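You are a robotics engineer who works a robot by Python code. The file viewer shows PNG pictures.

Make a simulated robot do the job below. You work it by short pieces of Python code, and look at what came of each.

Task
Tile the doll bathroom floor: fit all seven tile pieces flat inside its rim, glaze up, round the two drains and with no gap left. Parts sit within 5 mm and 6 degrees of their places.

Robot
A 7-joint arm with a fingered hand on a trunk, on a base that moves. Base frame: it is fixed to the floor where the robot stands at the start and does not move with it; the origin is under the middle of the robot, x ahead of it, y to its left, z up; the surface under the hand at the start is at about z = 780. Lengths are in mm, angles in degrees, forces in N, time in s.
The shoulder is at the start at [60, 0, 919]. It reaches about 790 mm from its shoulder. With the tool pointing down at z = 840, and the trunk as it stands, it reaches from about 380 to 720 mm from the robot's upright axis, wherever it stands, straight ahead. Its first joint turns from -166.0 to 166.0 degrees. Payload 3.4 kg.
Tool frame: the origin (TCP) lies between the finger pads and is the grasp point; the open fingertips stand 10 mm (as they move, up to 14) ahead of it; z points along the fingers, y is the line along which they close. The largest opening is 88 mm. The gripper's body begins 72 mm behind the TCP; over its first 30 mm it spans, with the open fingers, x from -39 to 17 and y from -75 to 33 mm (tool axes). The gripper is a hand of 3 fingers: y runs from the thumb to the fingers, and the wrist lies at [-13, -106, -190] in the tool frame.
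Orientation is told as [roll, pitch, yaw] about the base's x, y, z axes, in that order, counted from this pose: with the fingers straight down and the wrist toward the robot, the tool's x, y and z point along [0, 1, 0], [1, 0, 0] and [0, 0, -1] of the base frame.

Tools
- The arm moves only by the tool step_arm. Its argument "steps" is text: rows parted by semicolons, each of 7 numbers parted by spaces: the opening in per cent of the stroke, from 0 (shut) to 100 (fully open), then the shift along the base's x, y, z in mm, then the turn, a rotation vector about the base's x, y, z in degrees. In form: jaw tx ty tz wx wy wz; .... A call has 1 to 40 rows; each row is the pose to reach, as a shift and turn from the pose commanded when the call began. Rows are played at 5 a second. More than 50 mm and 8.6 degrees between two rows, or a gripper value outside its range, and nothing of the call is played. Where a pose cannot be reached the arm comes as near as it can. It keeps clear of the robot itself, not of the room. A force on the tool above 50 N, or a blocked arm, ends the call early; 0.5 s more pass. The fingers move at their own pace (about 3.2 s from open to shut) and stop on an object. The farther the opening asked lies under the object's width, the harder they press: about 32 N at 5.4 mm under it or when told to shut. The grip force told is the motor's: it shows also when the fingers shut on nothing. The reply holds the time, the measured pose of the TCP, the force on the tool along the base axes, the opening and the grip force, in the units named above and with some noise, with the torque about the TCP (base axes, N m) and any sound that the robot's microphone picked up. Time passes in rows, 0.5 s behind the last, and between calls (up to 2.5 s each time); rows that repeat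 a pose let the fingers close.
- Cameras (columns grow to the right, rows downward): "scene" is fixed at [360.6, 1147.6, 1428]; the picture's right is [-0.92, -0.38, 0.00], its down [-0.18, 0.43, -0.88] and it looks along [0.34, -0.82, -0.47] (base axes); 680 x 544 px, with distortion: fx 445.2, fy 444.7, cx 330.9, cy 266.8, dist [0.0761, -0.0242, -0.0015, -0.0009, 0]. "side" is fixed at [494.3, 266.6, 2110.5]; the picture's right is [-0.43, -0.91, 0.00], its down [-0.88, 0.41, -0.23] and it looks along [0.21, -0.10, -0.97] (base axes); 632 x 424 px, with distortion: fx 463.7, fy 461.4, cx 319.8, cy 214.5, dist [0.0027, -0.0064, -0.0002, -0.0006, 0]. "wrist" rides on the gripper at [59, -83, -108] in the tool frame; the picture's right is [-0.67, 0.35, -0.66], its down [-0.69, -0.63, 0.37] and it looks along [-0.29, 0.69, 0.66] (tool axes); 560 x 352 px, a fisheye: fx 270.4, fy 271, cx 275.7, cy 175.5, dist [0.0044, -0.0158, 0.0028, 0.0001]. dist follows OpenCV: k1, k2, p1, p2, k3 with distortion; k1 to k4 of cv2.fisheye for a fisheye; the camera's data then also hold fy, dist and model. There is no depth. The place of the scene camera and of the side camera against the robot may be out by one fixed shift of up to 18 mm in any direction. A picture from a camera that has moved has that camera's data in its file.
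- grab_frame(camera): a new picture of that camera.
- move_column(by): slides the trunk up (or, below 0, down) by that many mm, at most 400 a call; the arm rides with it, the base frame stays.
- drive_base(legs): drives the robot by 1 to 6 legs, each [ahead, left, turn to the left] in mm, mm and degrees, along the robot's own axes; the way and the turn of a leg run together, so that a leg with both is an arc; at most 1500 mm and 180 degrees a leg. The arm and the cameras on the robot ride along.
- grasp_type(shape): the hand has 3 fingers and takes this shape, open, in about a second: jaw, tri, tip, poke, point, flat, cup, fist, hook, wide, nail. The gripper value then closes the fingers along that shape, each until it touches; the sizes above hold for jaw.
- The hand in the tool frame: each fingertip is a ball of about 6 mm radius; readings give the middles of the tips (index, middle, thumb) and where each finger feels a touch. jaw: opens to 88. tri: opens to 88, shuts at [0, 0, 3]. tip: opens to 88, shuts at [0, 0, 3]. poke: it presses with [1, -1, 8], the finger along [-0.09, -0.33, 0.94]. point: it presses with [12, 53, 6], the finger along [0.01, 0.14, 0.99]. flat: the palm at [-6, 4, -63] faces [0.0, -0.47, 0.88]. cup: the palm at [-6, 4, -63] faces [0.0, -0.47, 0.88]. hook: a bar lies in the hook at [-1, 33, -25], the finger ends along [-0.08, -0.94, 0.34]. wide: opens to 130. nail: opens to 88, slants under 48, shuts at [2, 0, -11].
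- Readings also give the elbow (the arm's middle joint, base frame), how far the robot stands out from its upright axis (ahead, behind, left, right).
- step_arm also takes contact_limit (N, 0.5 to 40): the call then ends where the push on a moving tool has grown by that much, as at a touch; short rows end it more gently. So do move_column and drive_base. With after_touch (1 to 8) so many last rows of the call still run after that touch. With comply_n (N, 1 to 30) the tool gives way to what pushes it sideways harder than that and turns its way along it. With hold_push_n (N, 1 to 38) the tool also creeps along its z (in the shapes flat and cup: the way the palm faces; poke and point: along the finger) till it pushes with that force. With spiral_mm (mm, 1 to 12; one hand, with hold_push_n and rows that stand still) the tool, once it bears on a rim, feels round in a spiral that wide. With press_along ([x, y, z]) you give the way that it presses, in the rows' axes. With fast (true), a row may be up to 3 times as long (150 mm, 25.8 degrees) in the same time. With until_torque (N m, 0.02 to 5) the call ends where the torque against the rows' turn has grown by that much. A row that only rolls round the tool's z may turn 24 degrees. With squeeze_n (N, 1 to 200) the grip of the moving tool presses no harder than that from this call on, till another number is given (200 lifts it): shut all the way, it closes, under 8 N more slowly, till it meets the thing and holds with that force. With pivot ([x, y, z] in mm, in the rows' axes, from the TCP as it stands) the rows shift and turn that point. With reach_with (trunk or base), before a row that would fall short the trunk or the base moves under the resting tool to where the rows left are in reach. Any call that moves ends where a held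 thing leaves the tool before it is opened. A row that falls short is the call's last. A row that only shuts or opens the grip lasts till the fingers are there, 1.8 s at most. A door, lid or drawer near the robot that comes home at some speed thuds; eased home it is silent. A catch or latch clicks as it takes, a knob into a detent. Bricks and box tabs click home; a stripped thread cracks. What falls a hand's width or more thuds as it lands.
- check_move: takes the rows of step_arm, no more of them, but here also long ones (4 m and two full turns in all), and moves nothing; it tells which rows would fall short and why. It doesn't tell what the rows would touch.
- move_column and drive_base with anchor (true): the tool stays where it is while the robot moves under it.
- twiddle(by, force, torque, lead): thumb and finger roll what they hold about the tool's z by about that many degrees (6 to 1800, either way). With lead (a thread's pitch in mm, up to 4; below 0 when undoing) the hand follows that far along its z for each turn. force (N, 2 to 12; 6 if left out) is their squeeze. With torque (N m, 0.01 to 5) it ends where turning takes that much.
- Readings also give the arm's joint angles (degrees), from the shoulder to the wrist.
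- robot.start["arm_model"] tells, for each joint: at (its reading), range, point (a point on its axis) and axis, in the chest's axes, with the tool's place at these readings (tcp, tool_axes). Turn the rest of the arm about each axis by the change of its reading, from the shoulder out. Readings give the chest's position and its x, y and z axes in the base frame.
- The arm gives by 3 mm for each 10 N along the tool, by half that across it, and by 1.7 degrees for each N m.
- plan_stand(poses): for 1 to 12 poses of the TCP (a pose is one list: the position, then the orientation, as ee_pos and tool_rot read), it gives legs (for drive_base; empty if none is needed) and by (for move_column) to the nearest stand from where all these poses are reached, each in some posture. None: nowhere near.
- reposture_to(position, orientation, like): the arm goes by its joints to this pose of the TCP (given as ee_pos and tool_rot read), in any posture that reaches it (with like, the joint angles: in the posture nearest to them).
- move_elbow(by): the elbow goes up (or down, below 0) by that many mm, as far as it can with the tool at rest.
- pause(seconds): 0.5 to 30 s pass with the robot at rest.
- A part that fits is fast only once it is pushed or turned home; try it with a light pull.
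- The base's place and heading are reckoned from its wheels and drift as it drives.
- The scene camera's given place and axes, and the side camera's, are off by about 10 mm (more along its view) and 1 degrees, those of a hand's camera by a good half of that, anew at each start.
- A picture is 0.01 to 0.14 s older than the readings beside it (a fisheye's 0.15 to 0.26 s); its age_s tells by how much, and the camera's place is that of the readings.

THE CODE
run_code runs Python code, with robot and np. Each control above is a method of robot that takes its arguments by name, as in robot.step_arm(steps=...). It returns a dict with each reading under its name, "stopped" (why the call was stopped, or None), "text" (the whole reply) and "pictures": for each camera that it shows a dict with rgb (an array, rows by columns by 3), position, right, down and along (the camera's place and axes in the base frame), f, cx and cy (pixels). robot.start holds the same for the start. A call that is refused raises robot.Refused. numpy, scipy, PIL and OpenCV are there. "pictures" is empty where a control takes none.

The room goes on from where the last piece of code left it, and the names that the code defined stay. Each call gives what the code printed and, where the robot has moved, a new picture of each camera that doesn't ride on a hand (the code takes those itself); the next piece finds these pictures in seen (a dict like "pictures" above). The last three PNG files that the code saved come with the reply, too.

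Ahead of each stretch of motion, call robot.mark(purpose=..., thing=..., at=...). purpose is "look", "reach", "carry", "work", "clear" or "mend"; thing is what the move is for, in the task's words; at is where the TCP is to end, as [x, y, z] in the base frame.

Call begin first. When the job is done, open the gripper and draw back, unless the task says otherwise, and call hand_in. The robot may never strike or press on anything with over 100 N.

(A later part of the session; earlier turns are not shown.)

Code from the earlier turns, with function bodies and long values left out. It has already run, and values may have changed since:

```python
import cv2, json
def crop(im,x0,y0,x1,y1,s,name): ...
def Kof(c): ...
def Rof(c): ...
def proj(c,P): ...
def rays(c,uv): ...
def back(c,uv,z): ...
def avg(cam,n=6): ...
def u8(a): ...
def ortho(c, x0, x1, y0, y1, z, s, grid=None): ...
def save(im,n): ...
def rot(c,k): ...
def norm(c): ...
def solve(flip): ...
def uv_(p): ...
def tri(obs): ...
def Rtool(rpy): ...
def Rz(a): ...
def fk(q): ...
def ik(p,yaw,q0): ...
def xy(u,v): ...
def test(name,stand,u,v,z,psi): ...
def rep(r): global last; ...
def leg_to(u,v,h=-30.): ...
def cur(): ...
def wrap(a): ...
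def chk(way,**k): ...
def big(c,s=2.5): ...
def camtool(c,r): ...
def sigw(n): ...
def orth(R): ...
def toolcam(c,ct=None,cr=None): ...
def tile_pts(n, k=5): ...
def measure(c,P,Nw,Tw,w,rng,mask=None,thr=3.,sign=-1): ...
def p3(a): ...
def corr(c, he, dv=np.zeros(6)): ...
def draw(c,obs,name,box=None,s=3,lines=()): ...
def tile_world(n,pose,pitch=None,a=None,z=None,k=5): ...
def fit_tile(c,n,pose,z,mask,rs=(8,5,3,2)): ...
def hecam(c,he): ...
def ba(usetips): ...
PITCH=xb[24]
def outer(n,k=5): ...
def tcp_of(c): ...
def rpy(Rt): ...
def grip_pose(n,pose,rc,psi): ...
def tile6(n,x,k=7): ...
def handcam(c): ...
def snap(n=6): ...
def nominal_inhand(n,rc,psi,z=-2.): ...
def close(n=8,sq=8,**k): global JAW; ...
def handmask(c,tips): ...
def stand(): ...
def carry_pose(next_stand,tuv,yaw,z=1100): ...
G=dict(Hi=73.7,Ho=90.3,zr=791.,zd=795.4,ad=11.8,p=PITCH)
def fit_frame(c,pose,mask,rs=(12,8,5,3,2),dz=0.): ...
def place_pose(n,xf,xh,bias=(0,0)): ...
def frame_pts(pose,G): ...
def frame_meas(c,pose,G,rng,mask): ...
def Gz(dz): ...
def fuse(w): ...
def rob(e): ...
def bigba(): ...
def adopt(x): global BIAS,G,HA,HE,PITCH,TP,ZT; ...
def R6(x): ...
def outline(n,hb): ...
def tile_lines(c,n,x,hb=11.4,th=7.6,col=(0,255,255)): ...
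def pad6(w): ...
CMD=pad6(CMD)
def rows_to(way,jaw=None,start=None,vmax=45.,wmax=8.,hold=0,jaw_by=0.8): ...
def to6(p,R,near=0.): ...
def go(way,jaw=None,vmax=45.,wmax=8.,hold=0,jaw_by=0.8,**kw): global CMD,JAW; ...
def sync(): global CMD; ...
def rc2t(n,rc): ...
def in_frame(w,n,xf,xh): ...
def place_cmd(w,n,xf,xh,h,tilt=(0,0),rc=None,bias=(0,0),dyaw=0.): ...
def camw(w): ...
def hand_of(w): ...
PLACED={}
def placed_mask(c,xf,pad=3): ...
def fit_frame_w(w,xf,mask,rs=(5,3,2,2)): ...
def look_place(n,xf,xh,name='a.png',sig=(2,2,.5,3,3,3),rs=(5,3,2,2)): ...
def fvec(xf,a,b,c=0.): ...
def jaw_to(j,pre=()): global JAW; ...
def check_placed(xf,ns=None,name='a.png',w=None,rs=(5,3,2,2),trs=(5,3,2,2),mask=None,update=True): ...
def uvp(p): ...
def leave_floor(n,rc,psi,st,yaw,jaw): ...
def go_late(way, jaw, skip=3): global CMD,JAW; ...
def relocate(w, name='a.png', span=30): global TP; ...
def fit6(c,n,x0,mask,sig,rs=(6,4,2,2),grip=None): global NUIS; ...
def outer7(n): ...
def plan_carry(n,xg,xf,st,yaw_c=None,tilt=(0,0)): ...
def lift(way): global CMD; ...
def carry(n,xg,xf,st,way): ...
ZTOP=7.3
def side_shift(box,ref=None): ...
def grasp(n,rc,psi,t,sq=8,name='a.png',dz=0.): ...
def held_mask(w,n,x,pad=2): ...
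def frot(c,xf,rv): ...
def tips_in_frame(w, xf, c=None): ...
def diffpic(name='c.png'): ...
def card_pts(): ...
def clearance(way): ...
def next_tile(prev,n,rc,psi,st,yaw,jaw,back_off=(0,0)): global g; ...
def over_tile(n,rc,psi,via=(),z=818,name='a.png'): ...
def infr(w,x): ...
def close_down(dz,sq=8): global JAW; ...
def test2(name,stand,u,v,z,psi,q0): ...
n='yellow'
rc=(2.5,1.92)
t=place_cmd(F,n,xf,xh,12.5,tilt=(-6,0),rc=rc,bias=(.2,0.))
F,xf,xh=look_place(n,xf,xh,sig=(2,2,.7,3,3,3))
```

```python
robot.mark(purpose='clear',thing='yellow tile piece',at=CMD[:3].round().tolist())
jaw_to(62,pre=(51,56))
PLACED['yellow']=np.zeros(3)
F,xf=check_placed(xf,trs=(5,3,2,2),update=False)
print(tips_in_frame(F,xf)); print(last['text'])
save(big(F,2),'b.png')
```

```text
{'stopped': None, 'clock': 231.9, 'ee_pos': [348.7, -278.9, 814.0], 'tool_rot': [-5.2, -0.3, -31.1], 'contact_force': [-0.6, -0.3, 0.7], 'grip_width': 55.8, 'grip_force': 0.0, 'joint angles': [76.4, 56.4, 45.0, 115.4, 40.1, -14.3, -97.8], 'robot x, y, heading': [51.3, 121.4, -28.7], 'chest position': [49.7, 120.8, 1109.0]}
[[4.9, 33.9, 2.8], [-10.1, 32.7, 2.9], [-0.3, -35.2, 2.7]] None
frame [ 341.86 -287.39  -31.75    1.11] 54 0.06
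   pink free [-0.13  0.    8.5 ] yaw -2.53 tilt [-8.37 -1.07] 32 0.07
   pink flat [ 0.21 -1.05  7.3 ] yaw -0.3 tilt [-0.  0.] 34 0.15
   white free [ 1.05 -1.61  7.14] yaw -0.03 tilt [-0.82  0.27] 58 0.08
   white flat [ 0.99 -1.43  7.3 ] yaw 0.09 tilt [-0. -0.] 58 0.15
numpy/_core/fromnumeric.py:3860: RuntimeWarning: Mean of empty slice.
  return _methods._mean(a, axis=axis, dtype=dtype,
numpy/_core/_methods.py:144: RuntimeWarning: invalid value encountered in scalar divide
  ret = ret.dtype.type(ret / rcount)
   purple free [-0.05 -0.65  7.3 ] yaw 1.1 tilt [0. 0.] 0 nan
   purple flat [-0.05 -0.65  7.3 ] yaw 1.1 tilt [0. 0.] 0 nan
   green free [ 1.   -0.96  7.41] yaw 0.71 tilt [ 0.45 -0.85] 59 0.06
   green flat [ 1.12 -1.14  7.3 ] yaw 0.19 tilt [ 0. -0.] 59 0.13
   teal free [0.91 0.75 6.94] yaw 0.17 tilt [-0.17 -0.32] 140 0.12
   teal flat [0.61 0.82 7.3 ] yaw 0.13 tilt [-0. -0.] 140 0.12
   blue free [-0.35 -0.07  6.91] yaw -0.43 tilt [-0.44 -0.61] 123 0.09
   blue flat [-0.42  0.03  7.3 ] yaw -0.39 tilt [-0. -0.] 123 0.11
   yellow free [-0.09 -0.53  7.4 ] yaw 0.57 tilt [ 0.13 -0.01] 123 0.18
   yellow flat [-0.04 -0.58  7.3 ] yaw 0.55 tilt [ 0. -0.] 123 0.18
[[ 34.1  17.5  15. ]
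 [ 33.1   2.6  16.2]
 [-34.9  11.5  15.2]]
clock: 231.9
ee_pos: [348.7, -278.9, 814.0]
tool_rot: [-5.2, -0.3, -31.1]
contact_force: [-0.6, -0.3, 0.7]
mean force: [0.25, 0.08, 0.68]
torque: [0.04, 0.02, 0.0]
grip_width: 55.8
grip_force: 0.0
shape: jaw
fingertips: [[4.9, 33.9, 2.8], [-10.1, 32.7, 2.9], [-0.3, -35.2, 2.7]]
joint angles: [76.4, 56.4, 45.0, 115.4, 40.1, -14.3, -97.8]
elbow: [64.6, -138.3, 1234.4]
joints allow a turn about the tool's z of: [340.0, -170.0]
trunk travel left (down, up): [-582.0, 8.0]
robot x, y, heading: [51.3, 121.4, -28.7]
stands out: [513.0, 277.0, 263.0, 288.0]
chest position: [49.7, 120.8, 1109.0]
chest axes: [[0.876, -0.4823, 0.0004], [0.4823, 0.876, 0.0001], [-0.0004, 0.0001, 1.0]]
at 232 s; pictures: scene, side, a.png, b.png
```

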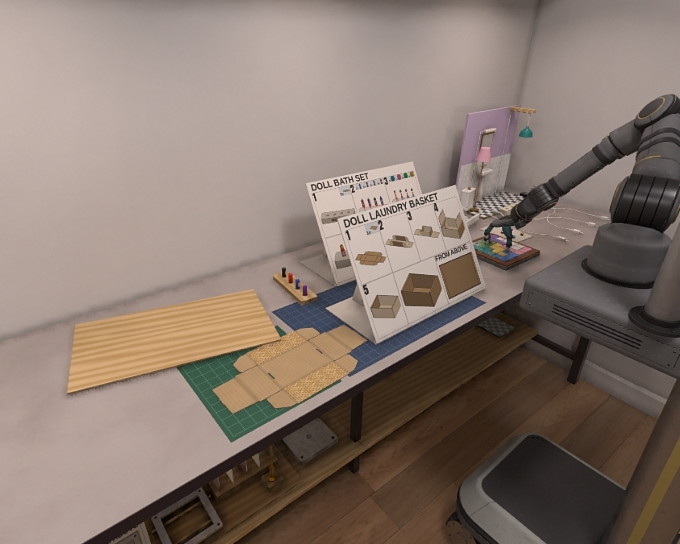

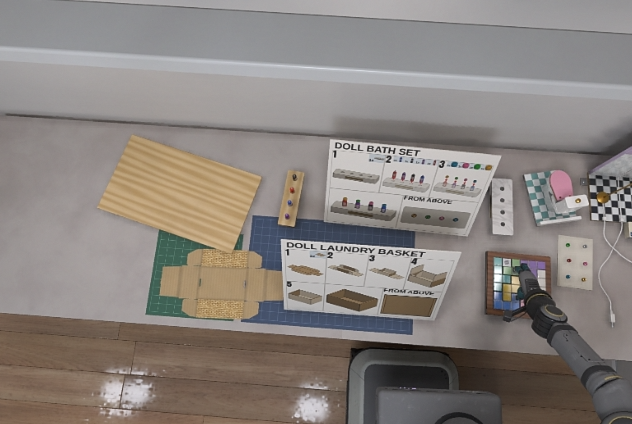

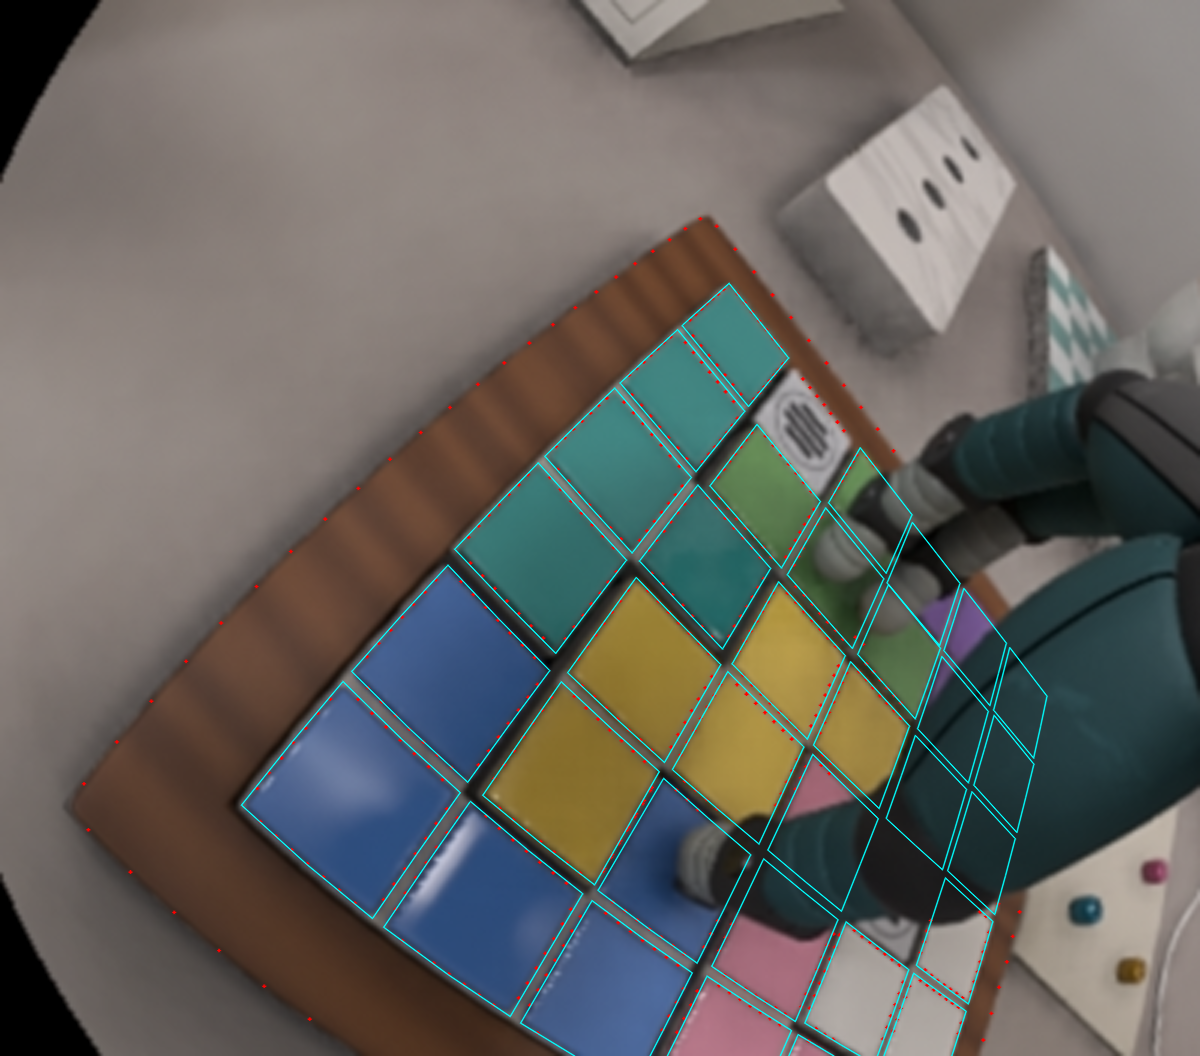

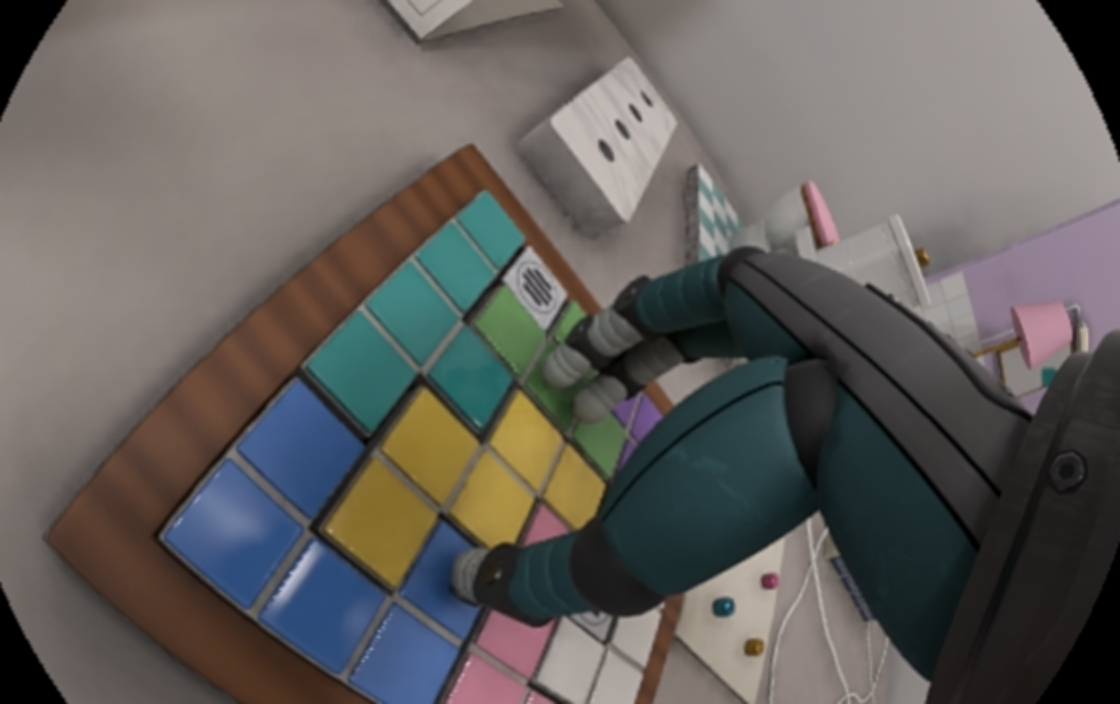

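```python
PLACED['yellow']=np.array([-.05,-.55,.55])
up=CMD.copy(); up[2]+=25
e=CMD+fvec(xf,5,-45,190); e[3:]=[-31,0,0]
clearance([up,e]); chk([up,e])
robot.mark(purpose='clear',thing='doll bathroom floor',at=e[:3].round().tolist())
go_late([up,e],100,skip=1)
F,xf=check_placed(xf,rs=(8,5,3,2,2),trs=(3,2,2),update=False)
save(big(F,2),'b.png')
```

```text
card clearance 127
6 rows: every row is in reach
fingertips at the last pose, as now bent (base frame): [[361.0, -333.0, 1000.0], [352.0, -345.0, 1000.0], [299.0, -302.0, 1000.0]]
{'stopped': None, 'clock': 233.6, 'ee_pos': [329.6, -320.6, 1003.8], 'tool_rot': [-0.4, 0.4, -31.3], 'contact_force': [0.5, -0.2, -0.9], 'grip_width': 82.6, 'grip_force': 0.0, 'joint angles': [50.6, 18.9, 10.4, 106.3, 38.3, 30.9, -68.4], 'robot x, y, heading': [51.3, 121.4, -28.7], 'chest position': [49.8, 121.0, 1109.0]}
frame [ 340.81 -288.24  -32.13    1.52] 97 0.12
   pink free [ 0.3  -0.78  8.21] yaw -0.32 tilt [-2.42 -0.36] 140 0.2
   pink flat [ 0.4  -1.15  7.3 ] yaw -0.07 tilt [-0.  0.] 139 0.28
   white free [ 0.68 -0.54  8.58] yaw 0.14 tilt [-1.35  0.79] 140 0.08
   white flat [ 0.91 -0.89  7.3 ] yaw 0.27 tilt [-0. -0.] 140 0.11
   purple free [-2.3   0.99 15.5 ] yaw 1.03 tilt [0.34 1.74] 140 0.14
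   purple flat [ 0.57 -0.43  7.3 ] yaw 1.28 tilt [-0. -0.] 140 0.37
   green free [-0.97 -0.97 13.87] yaw -0.87 tilt [-3.88  1.57] 112 0.15
   green flat [ 1.5  -0.88  7.3 ] yaw 0.6 tilt [-0. -0.] 112 0.24
   teal free [-1.83 -0.28 17.24] yaw 0.55 tilt [2.13 3.66] 140 0.16
   teal flat [1.13 0.98 7.3 ] yaw -0.08 tilt [ 0. -0.] 140 0.28
   blue free [-1.12 -0.   17.55] yaw -0.13 tilt [-7.59 -4.12] 140 0.18
   blue flat [-0.07 -0.15  7.3 ] yaw 0.6 tilt [-0. -0.] 140 0.49
   yellow free [-2.5  -0.23 19.78] yaw 0.85 tilt [5.81 2.84] 140 0.35
   yellow flat [-0.34 -0.28  7.3 ] yaw 1.23 tilt [-0. -0.] 140 0.47
at 234 s; pictures: scene, side, a.png, b.png
```

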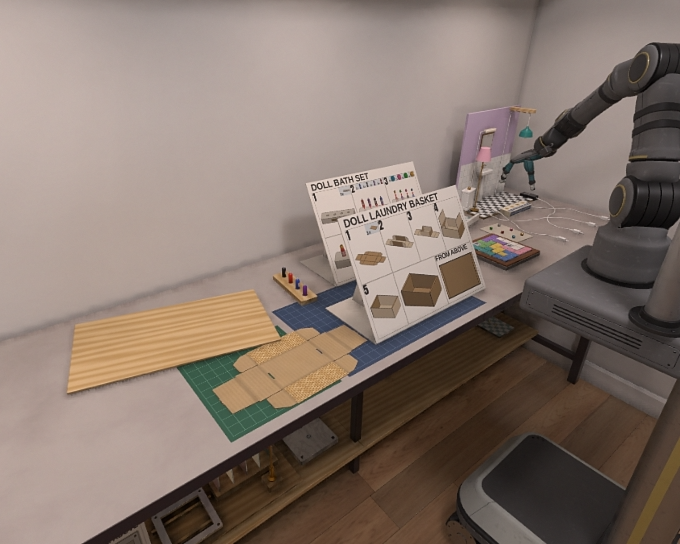

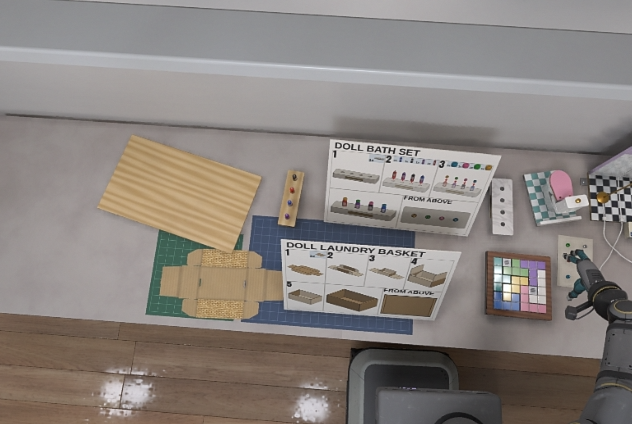

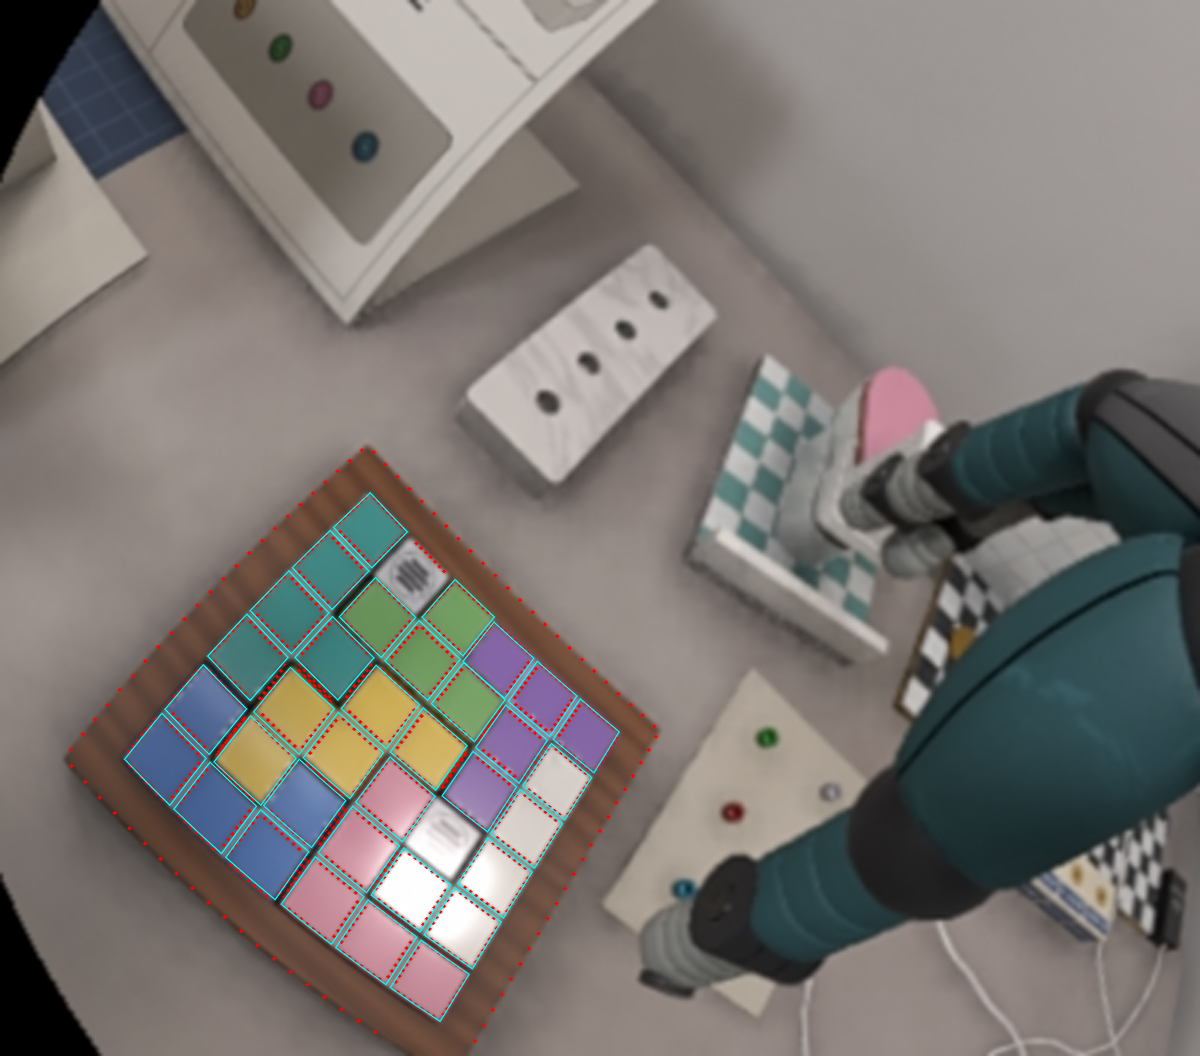

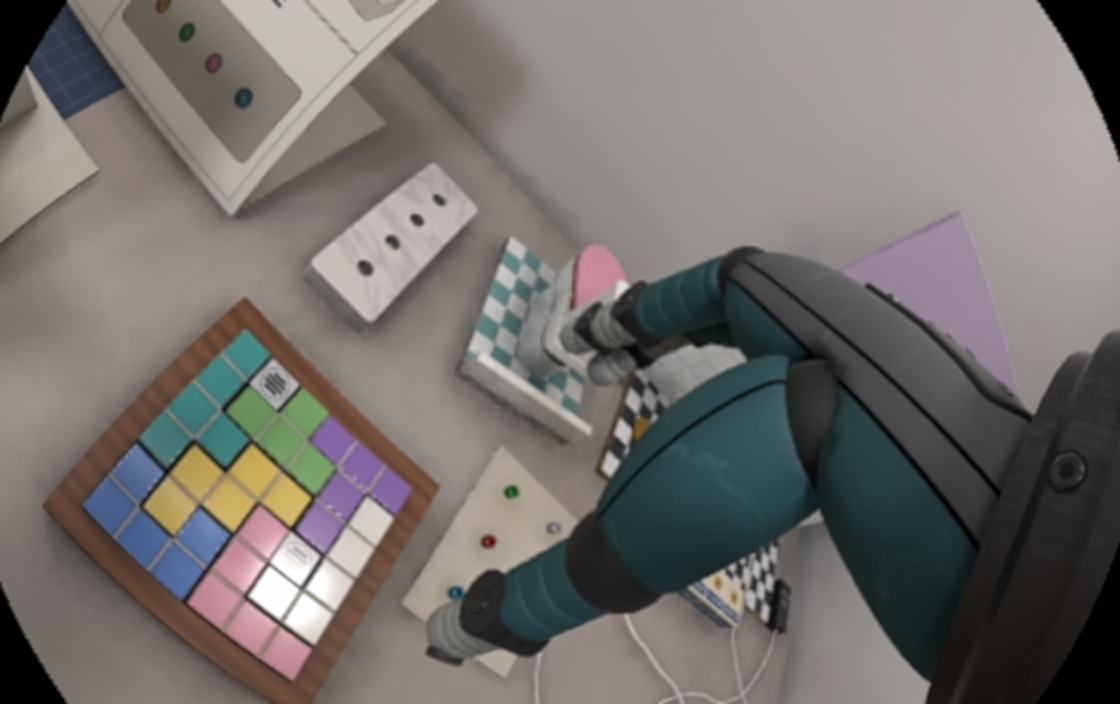

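```python
def rect(c,rgb,xf,z,s=4,h=95):
    a=h-(np.arange(2*h*s)+.5)/s; X,Y=np.meshgrid(a,a,indexing='ij')
    P=np.c_[X.ravel(),Y.ravel(),np.full(X.size,z)]@Rz(xf[2]).T+[xf[0],xf[1],G['zf']+xf[3]]
    uv=proj(c,P).reshape(X.shape+(2,)).astype(np.float32)
    return u8(cv2.remap(np.asarray(rgb,np.float32),uv[...,0],uv[...,1],cv2.INTER_CUBIC)).copy()
F=snap(12); im=rect(camw(F),F['rgb'],xf,ZTOP)
for i in range(7):
    for j in range(7): cv2.drawMarker(im,(int((95+(i-3)*PITCH)*4),int((95+(j-3)*PITCH)*4)),(255,0,0),0,9)
save(im,'a.png')
S=avg('scene',12); crop(u8(S['rgb']),462,222,552,277,12,'b.png')
diffpic()
```

```text
at 234 s; pictures: a.png, b.png, c.png
```

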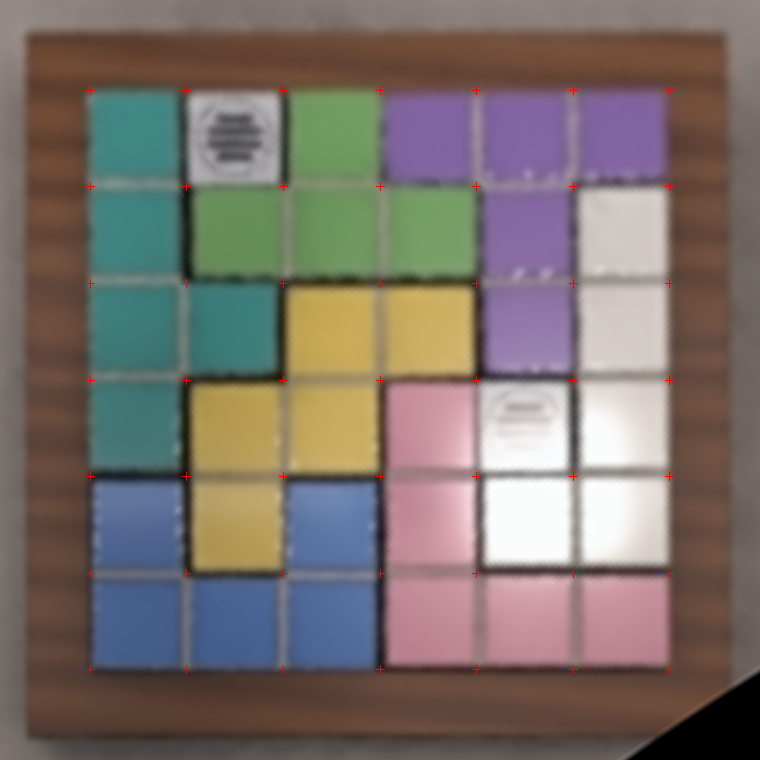

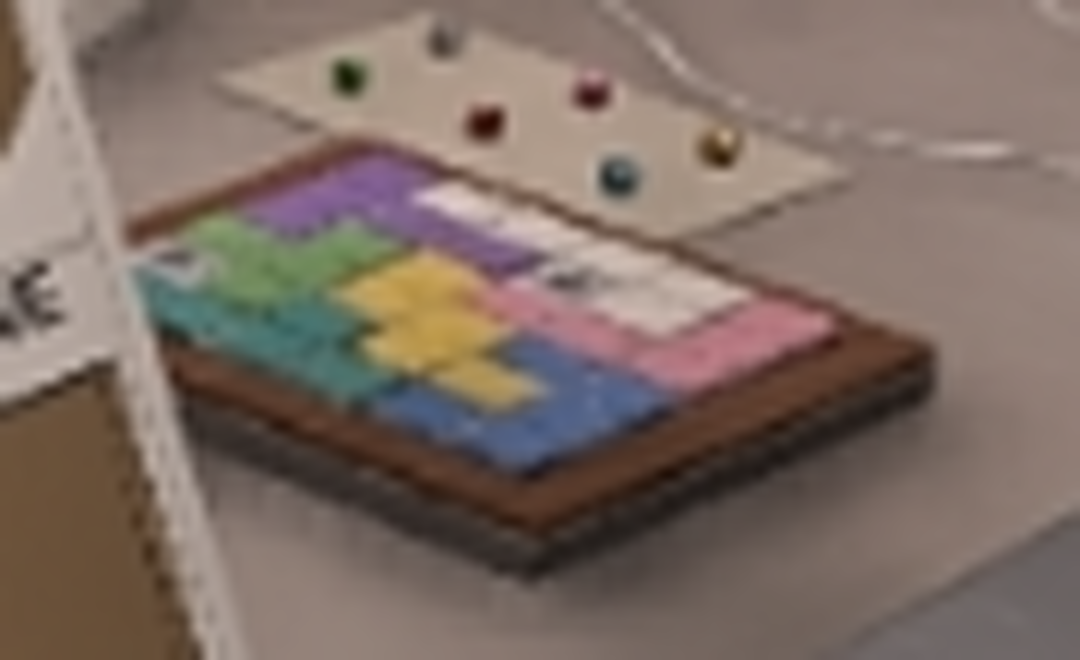

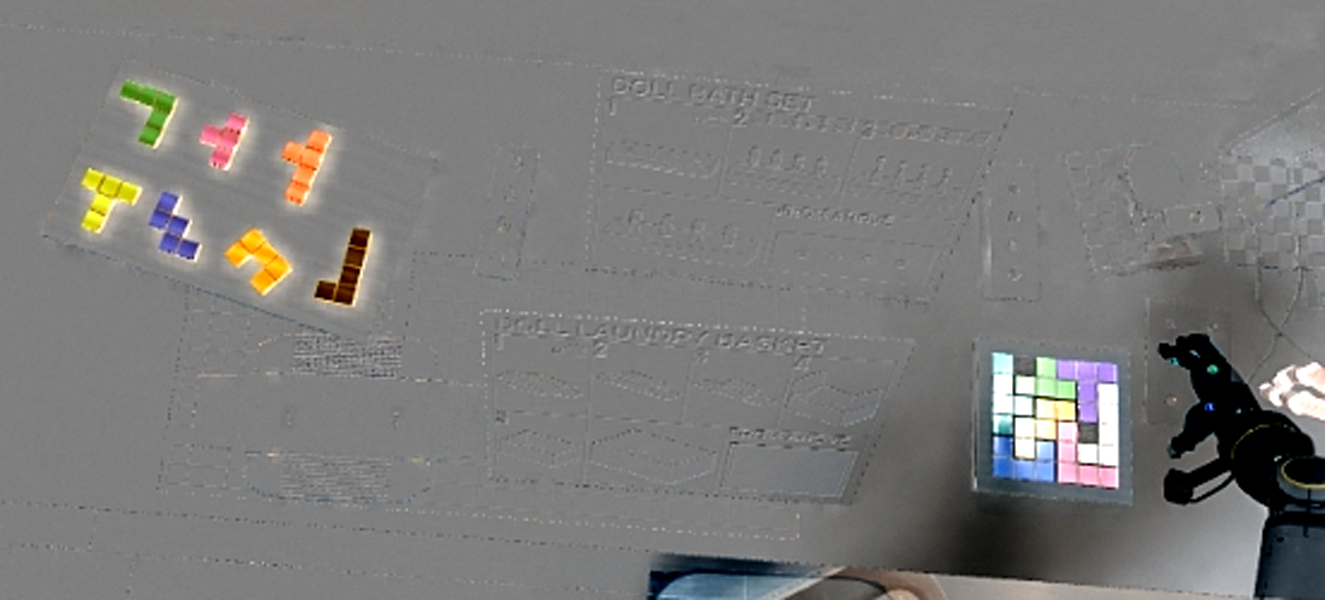

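Request:
hand_in()

```text
Handed in.
```

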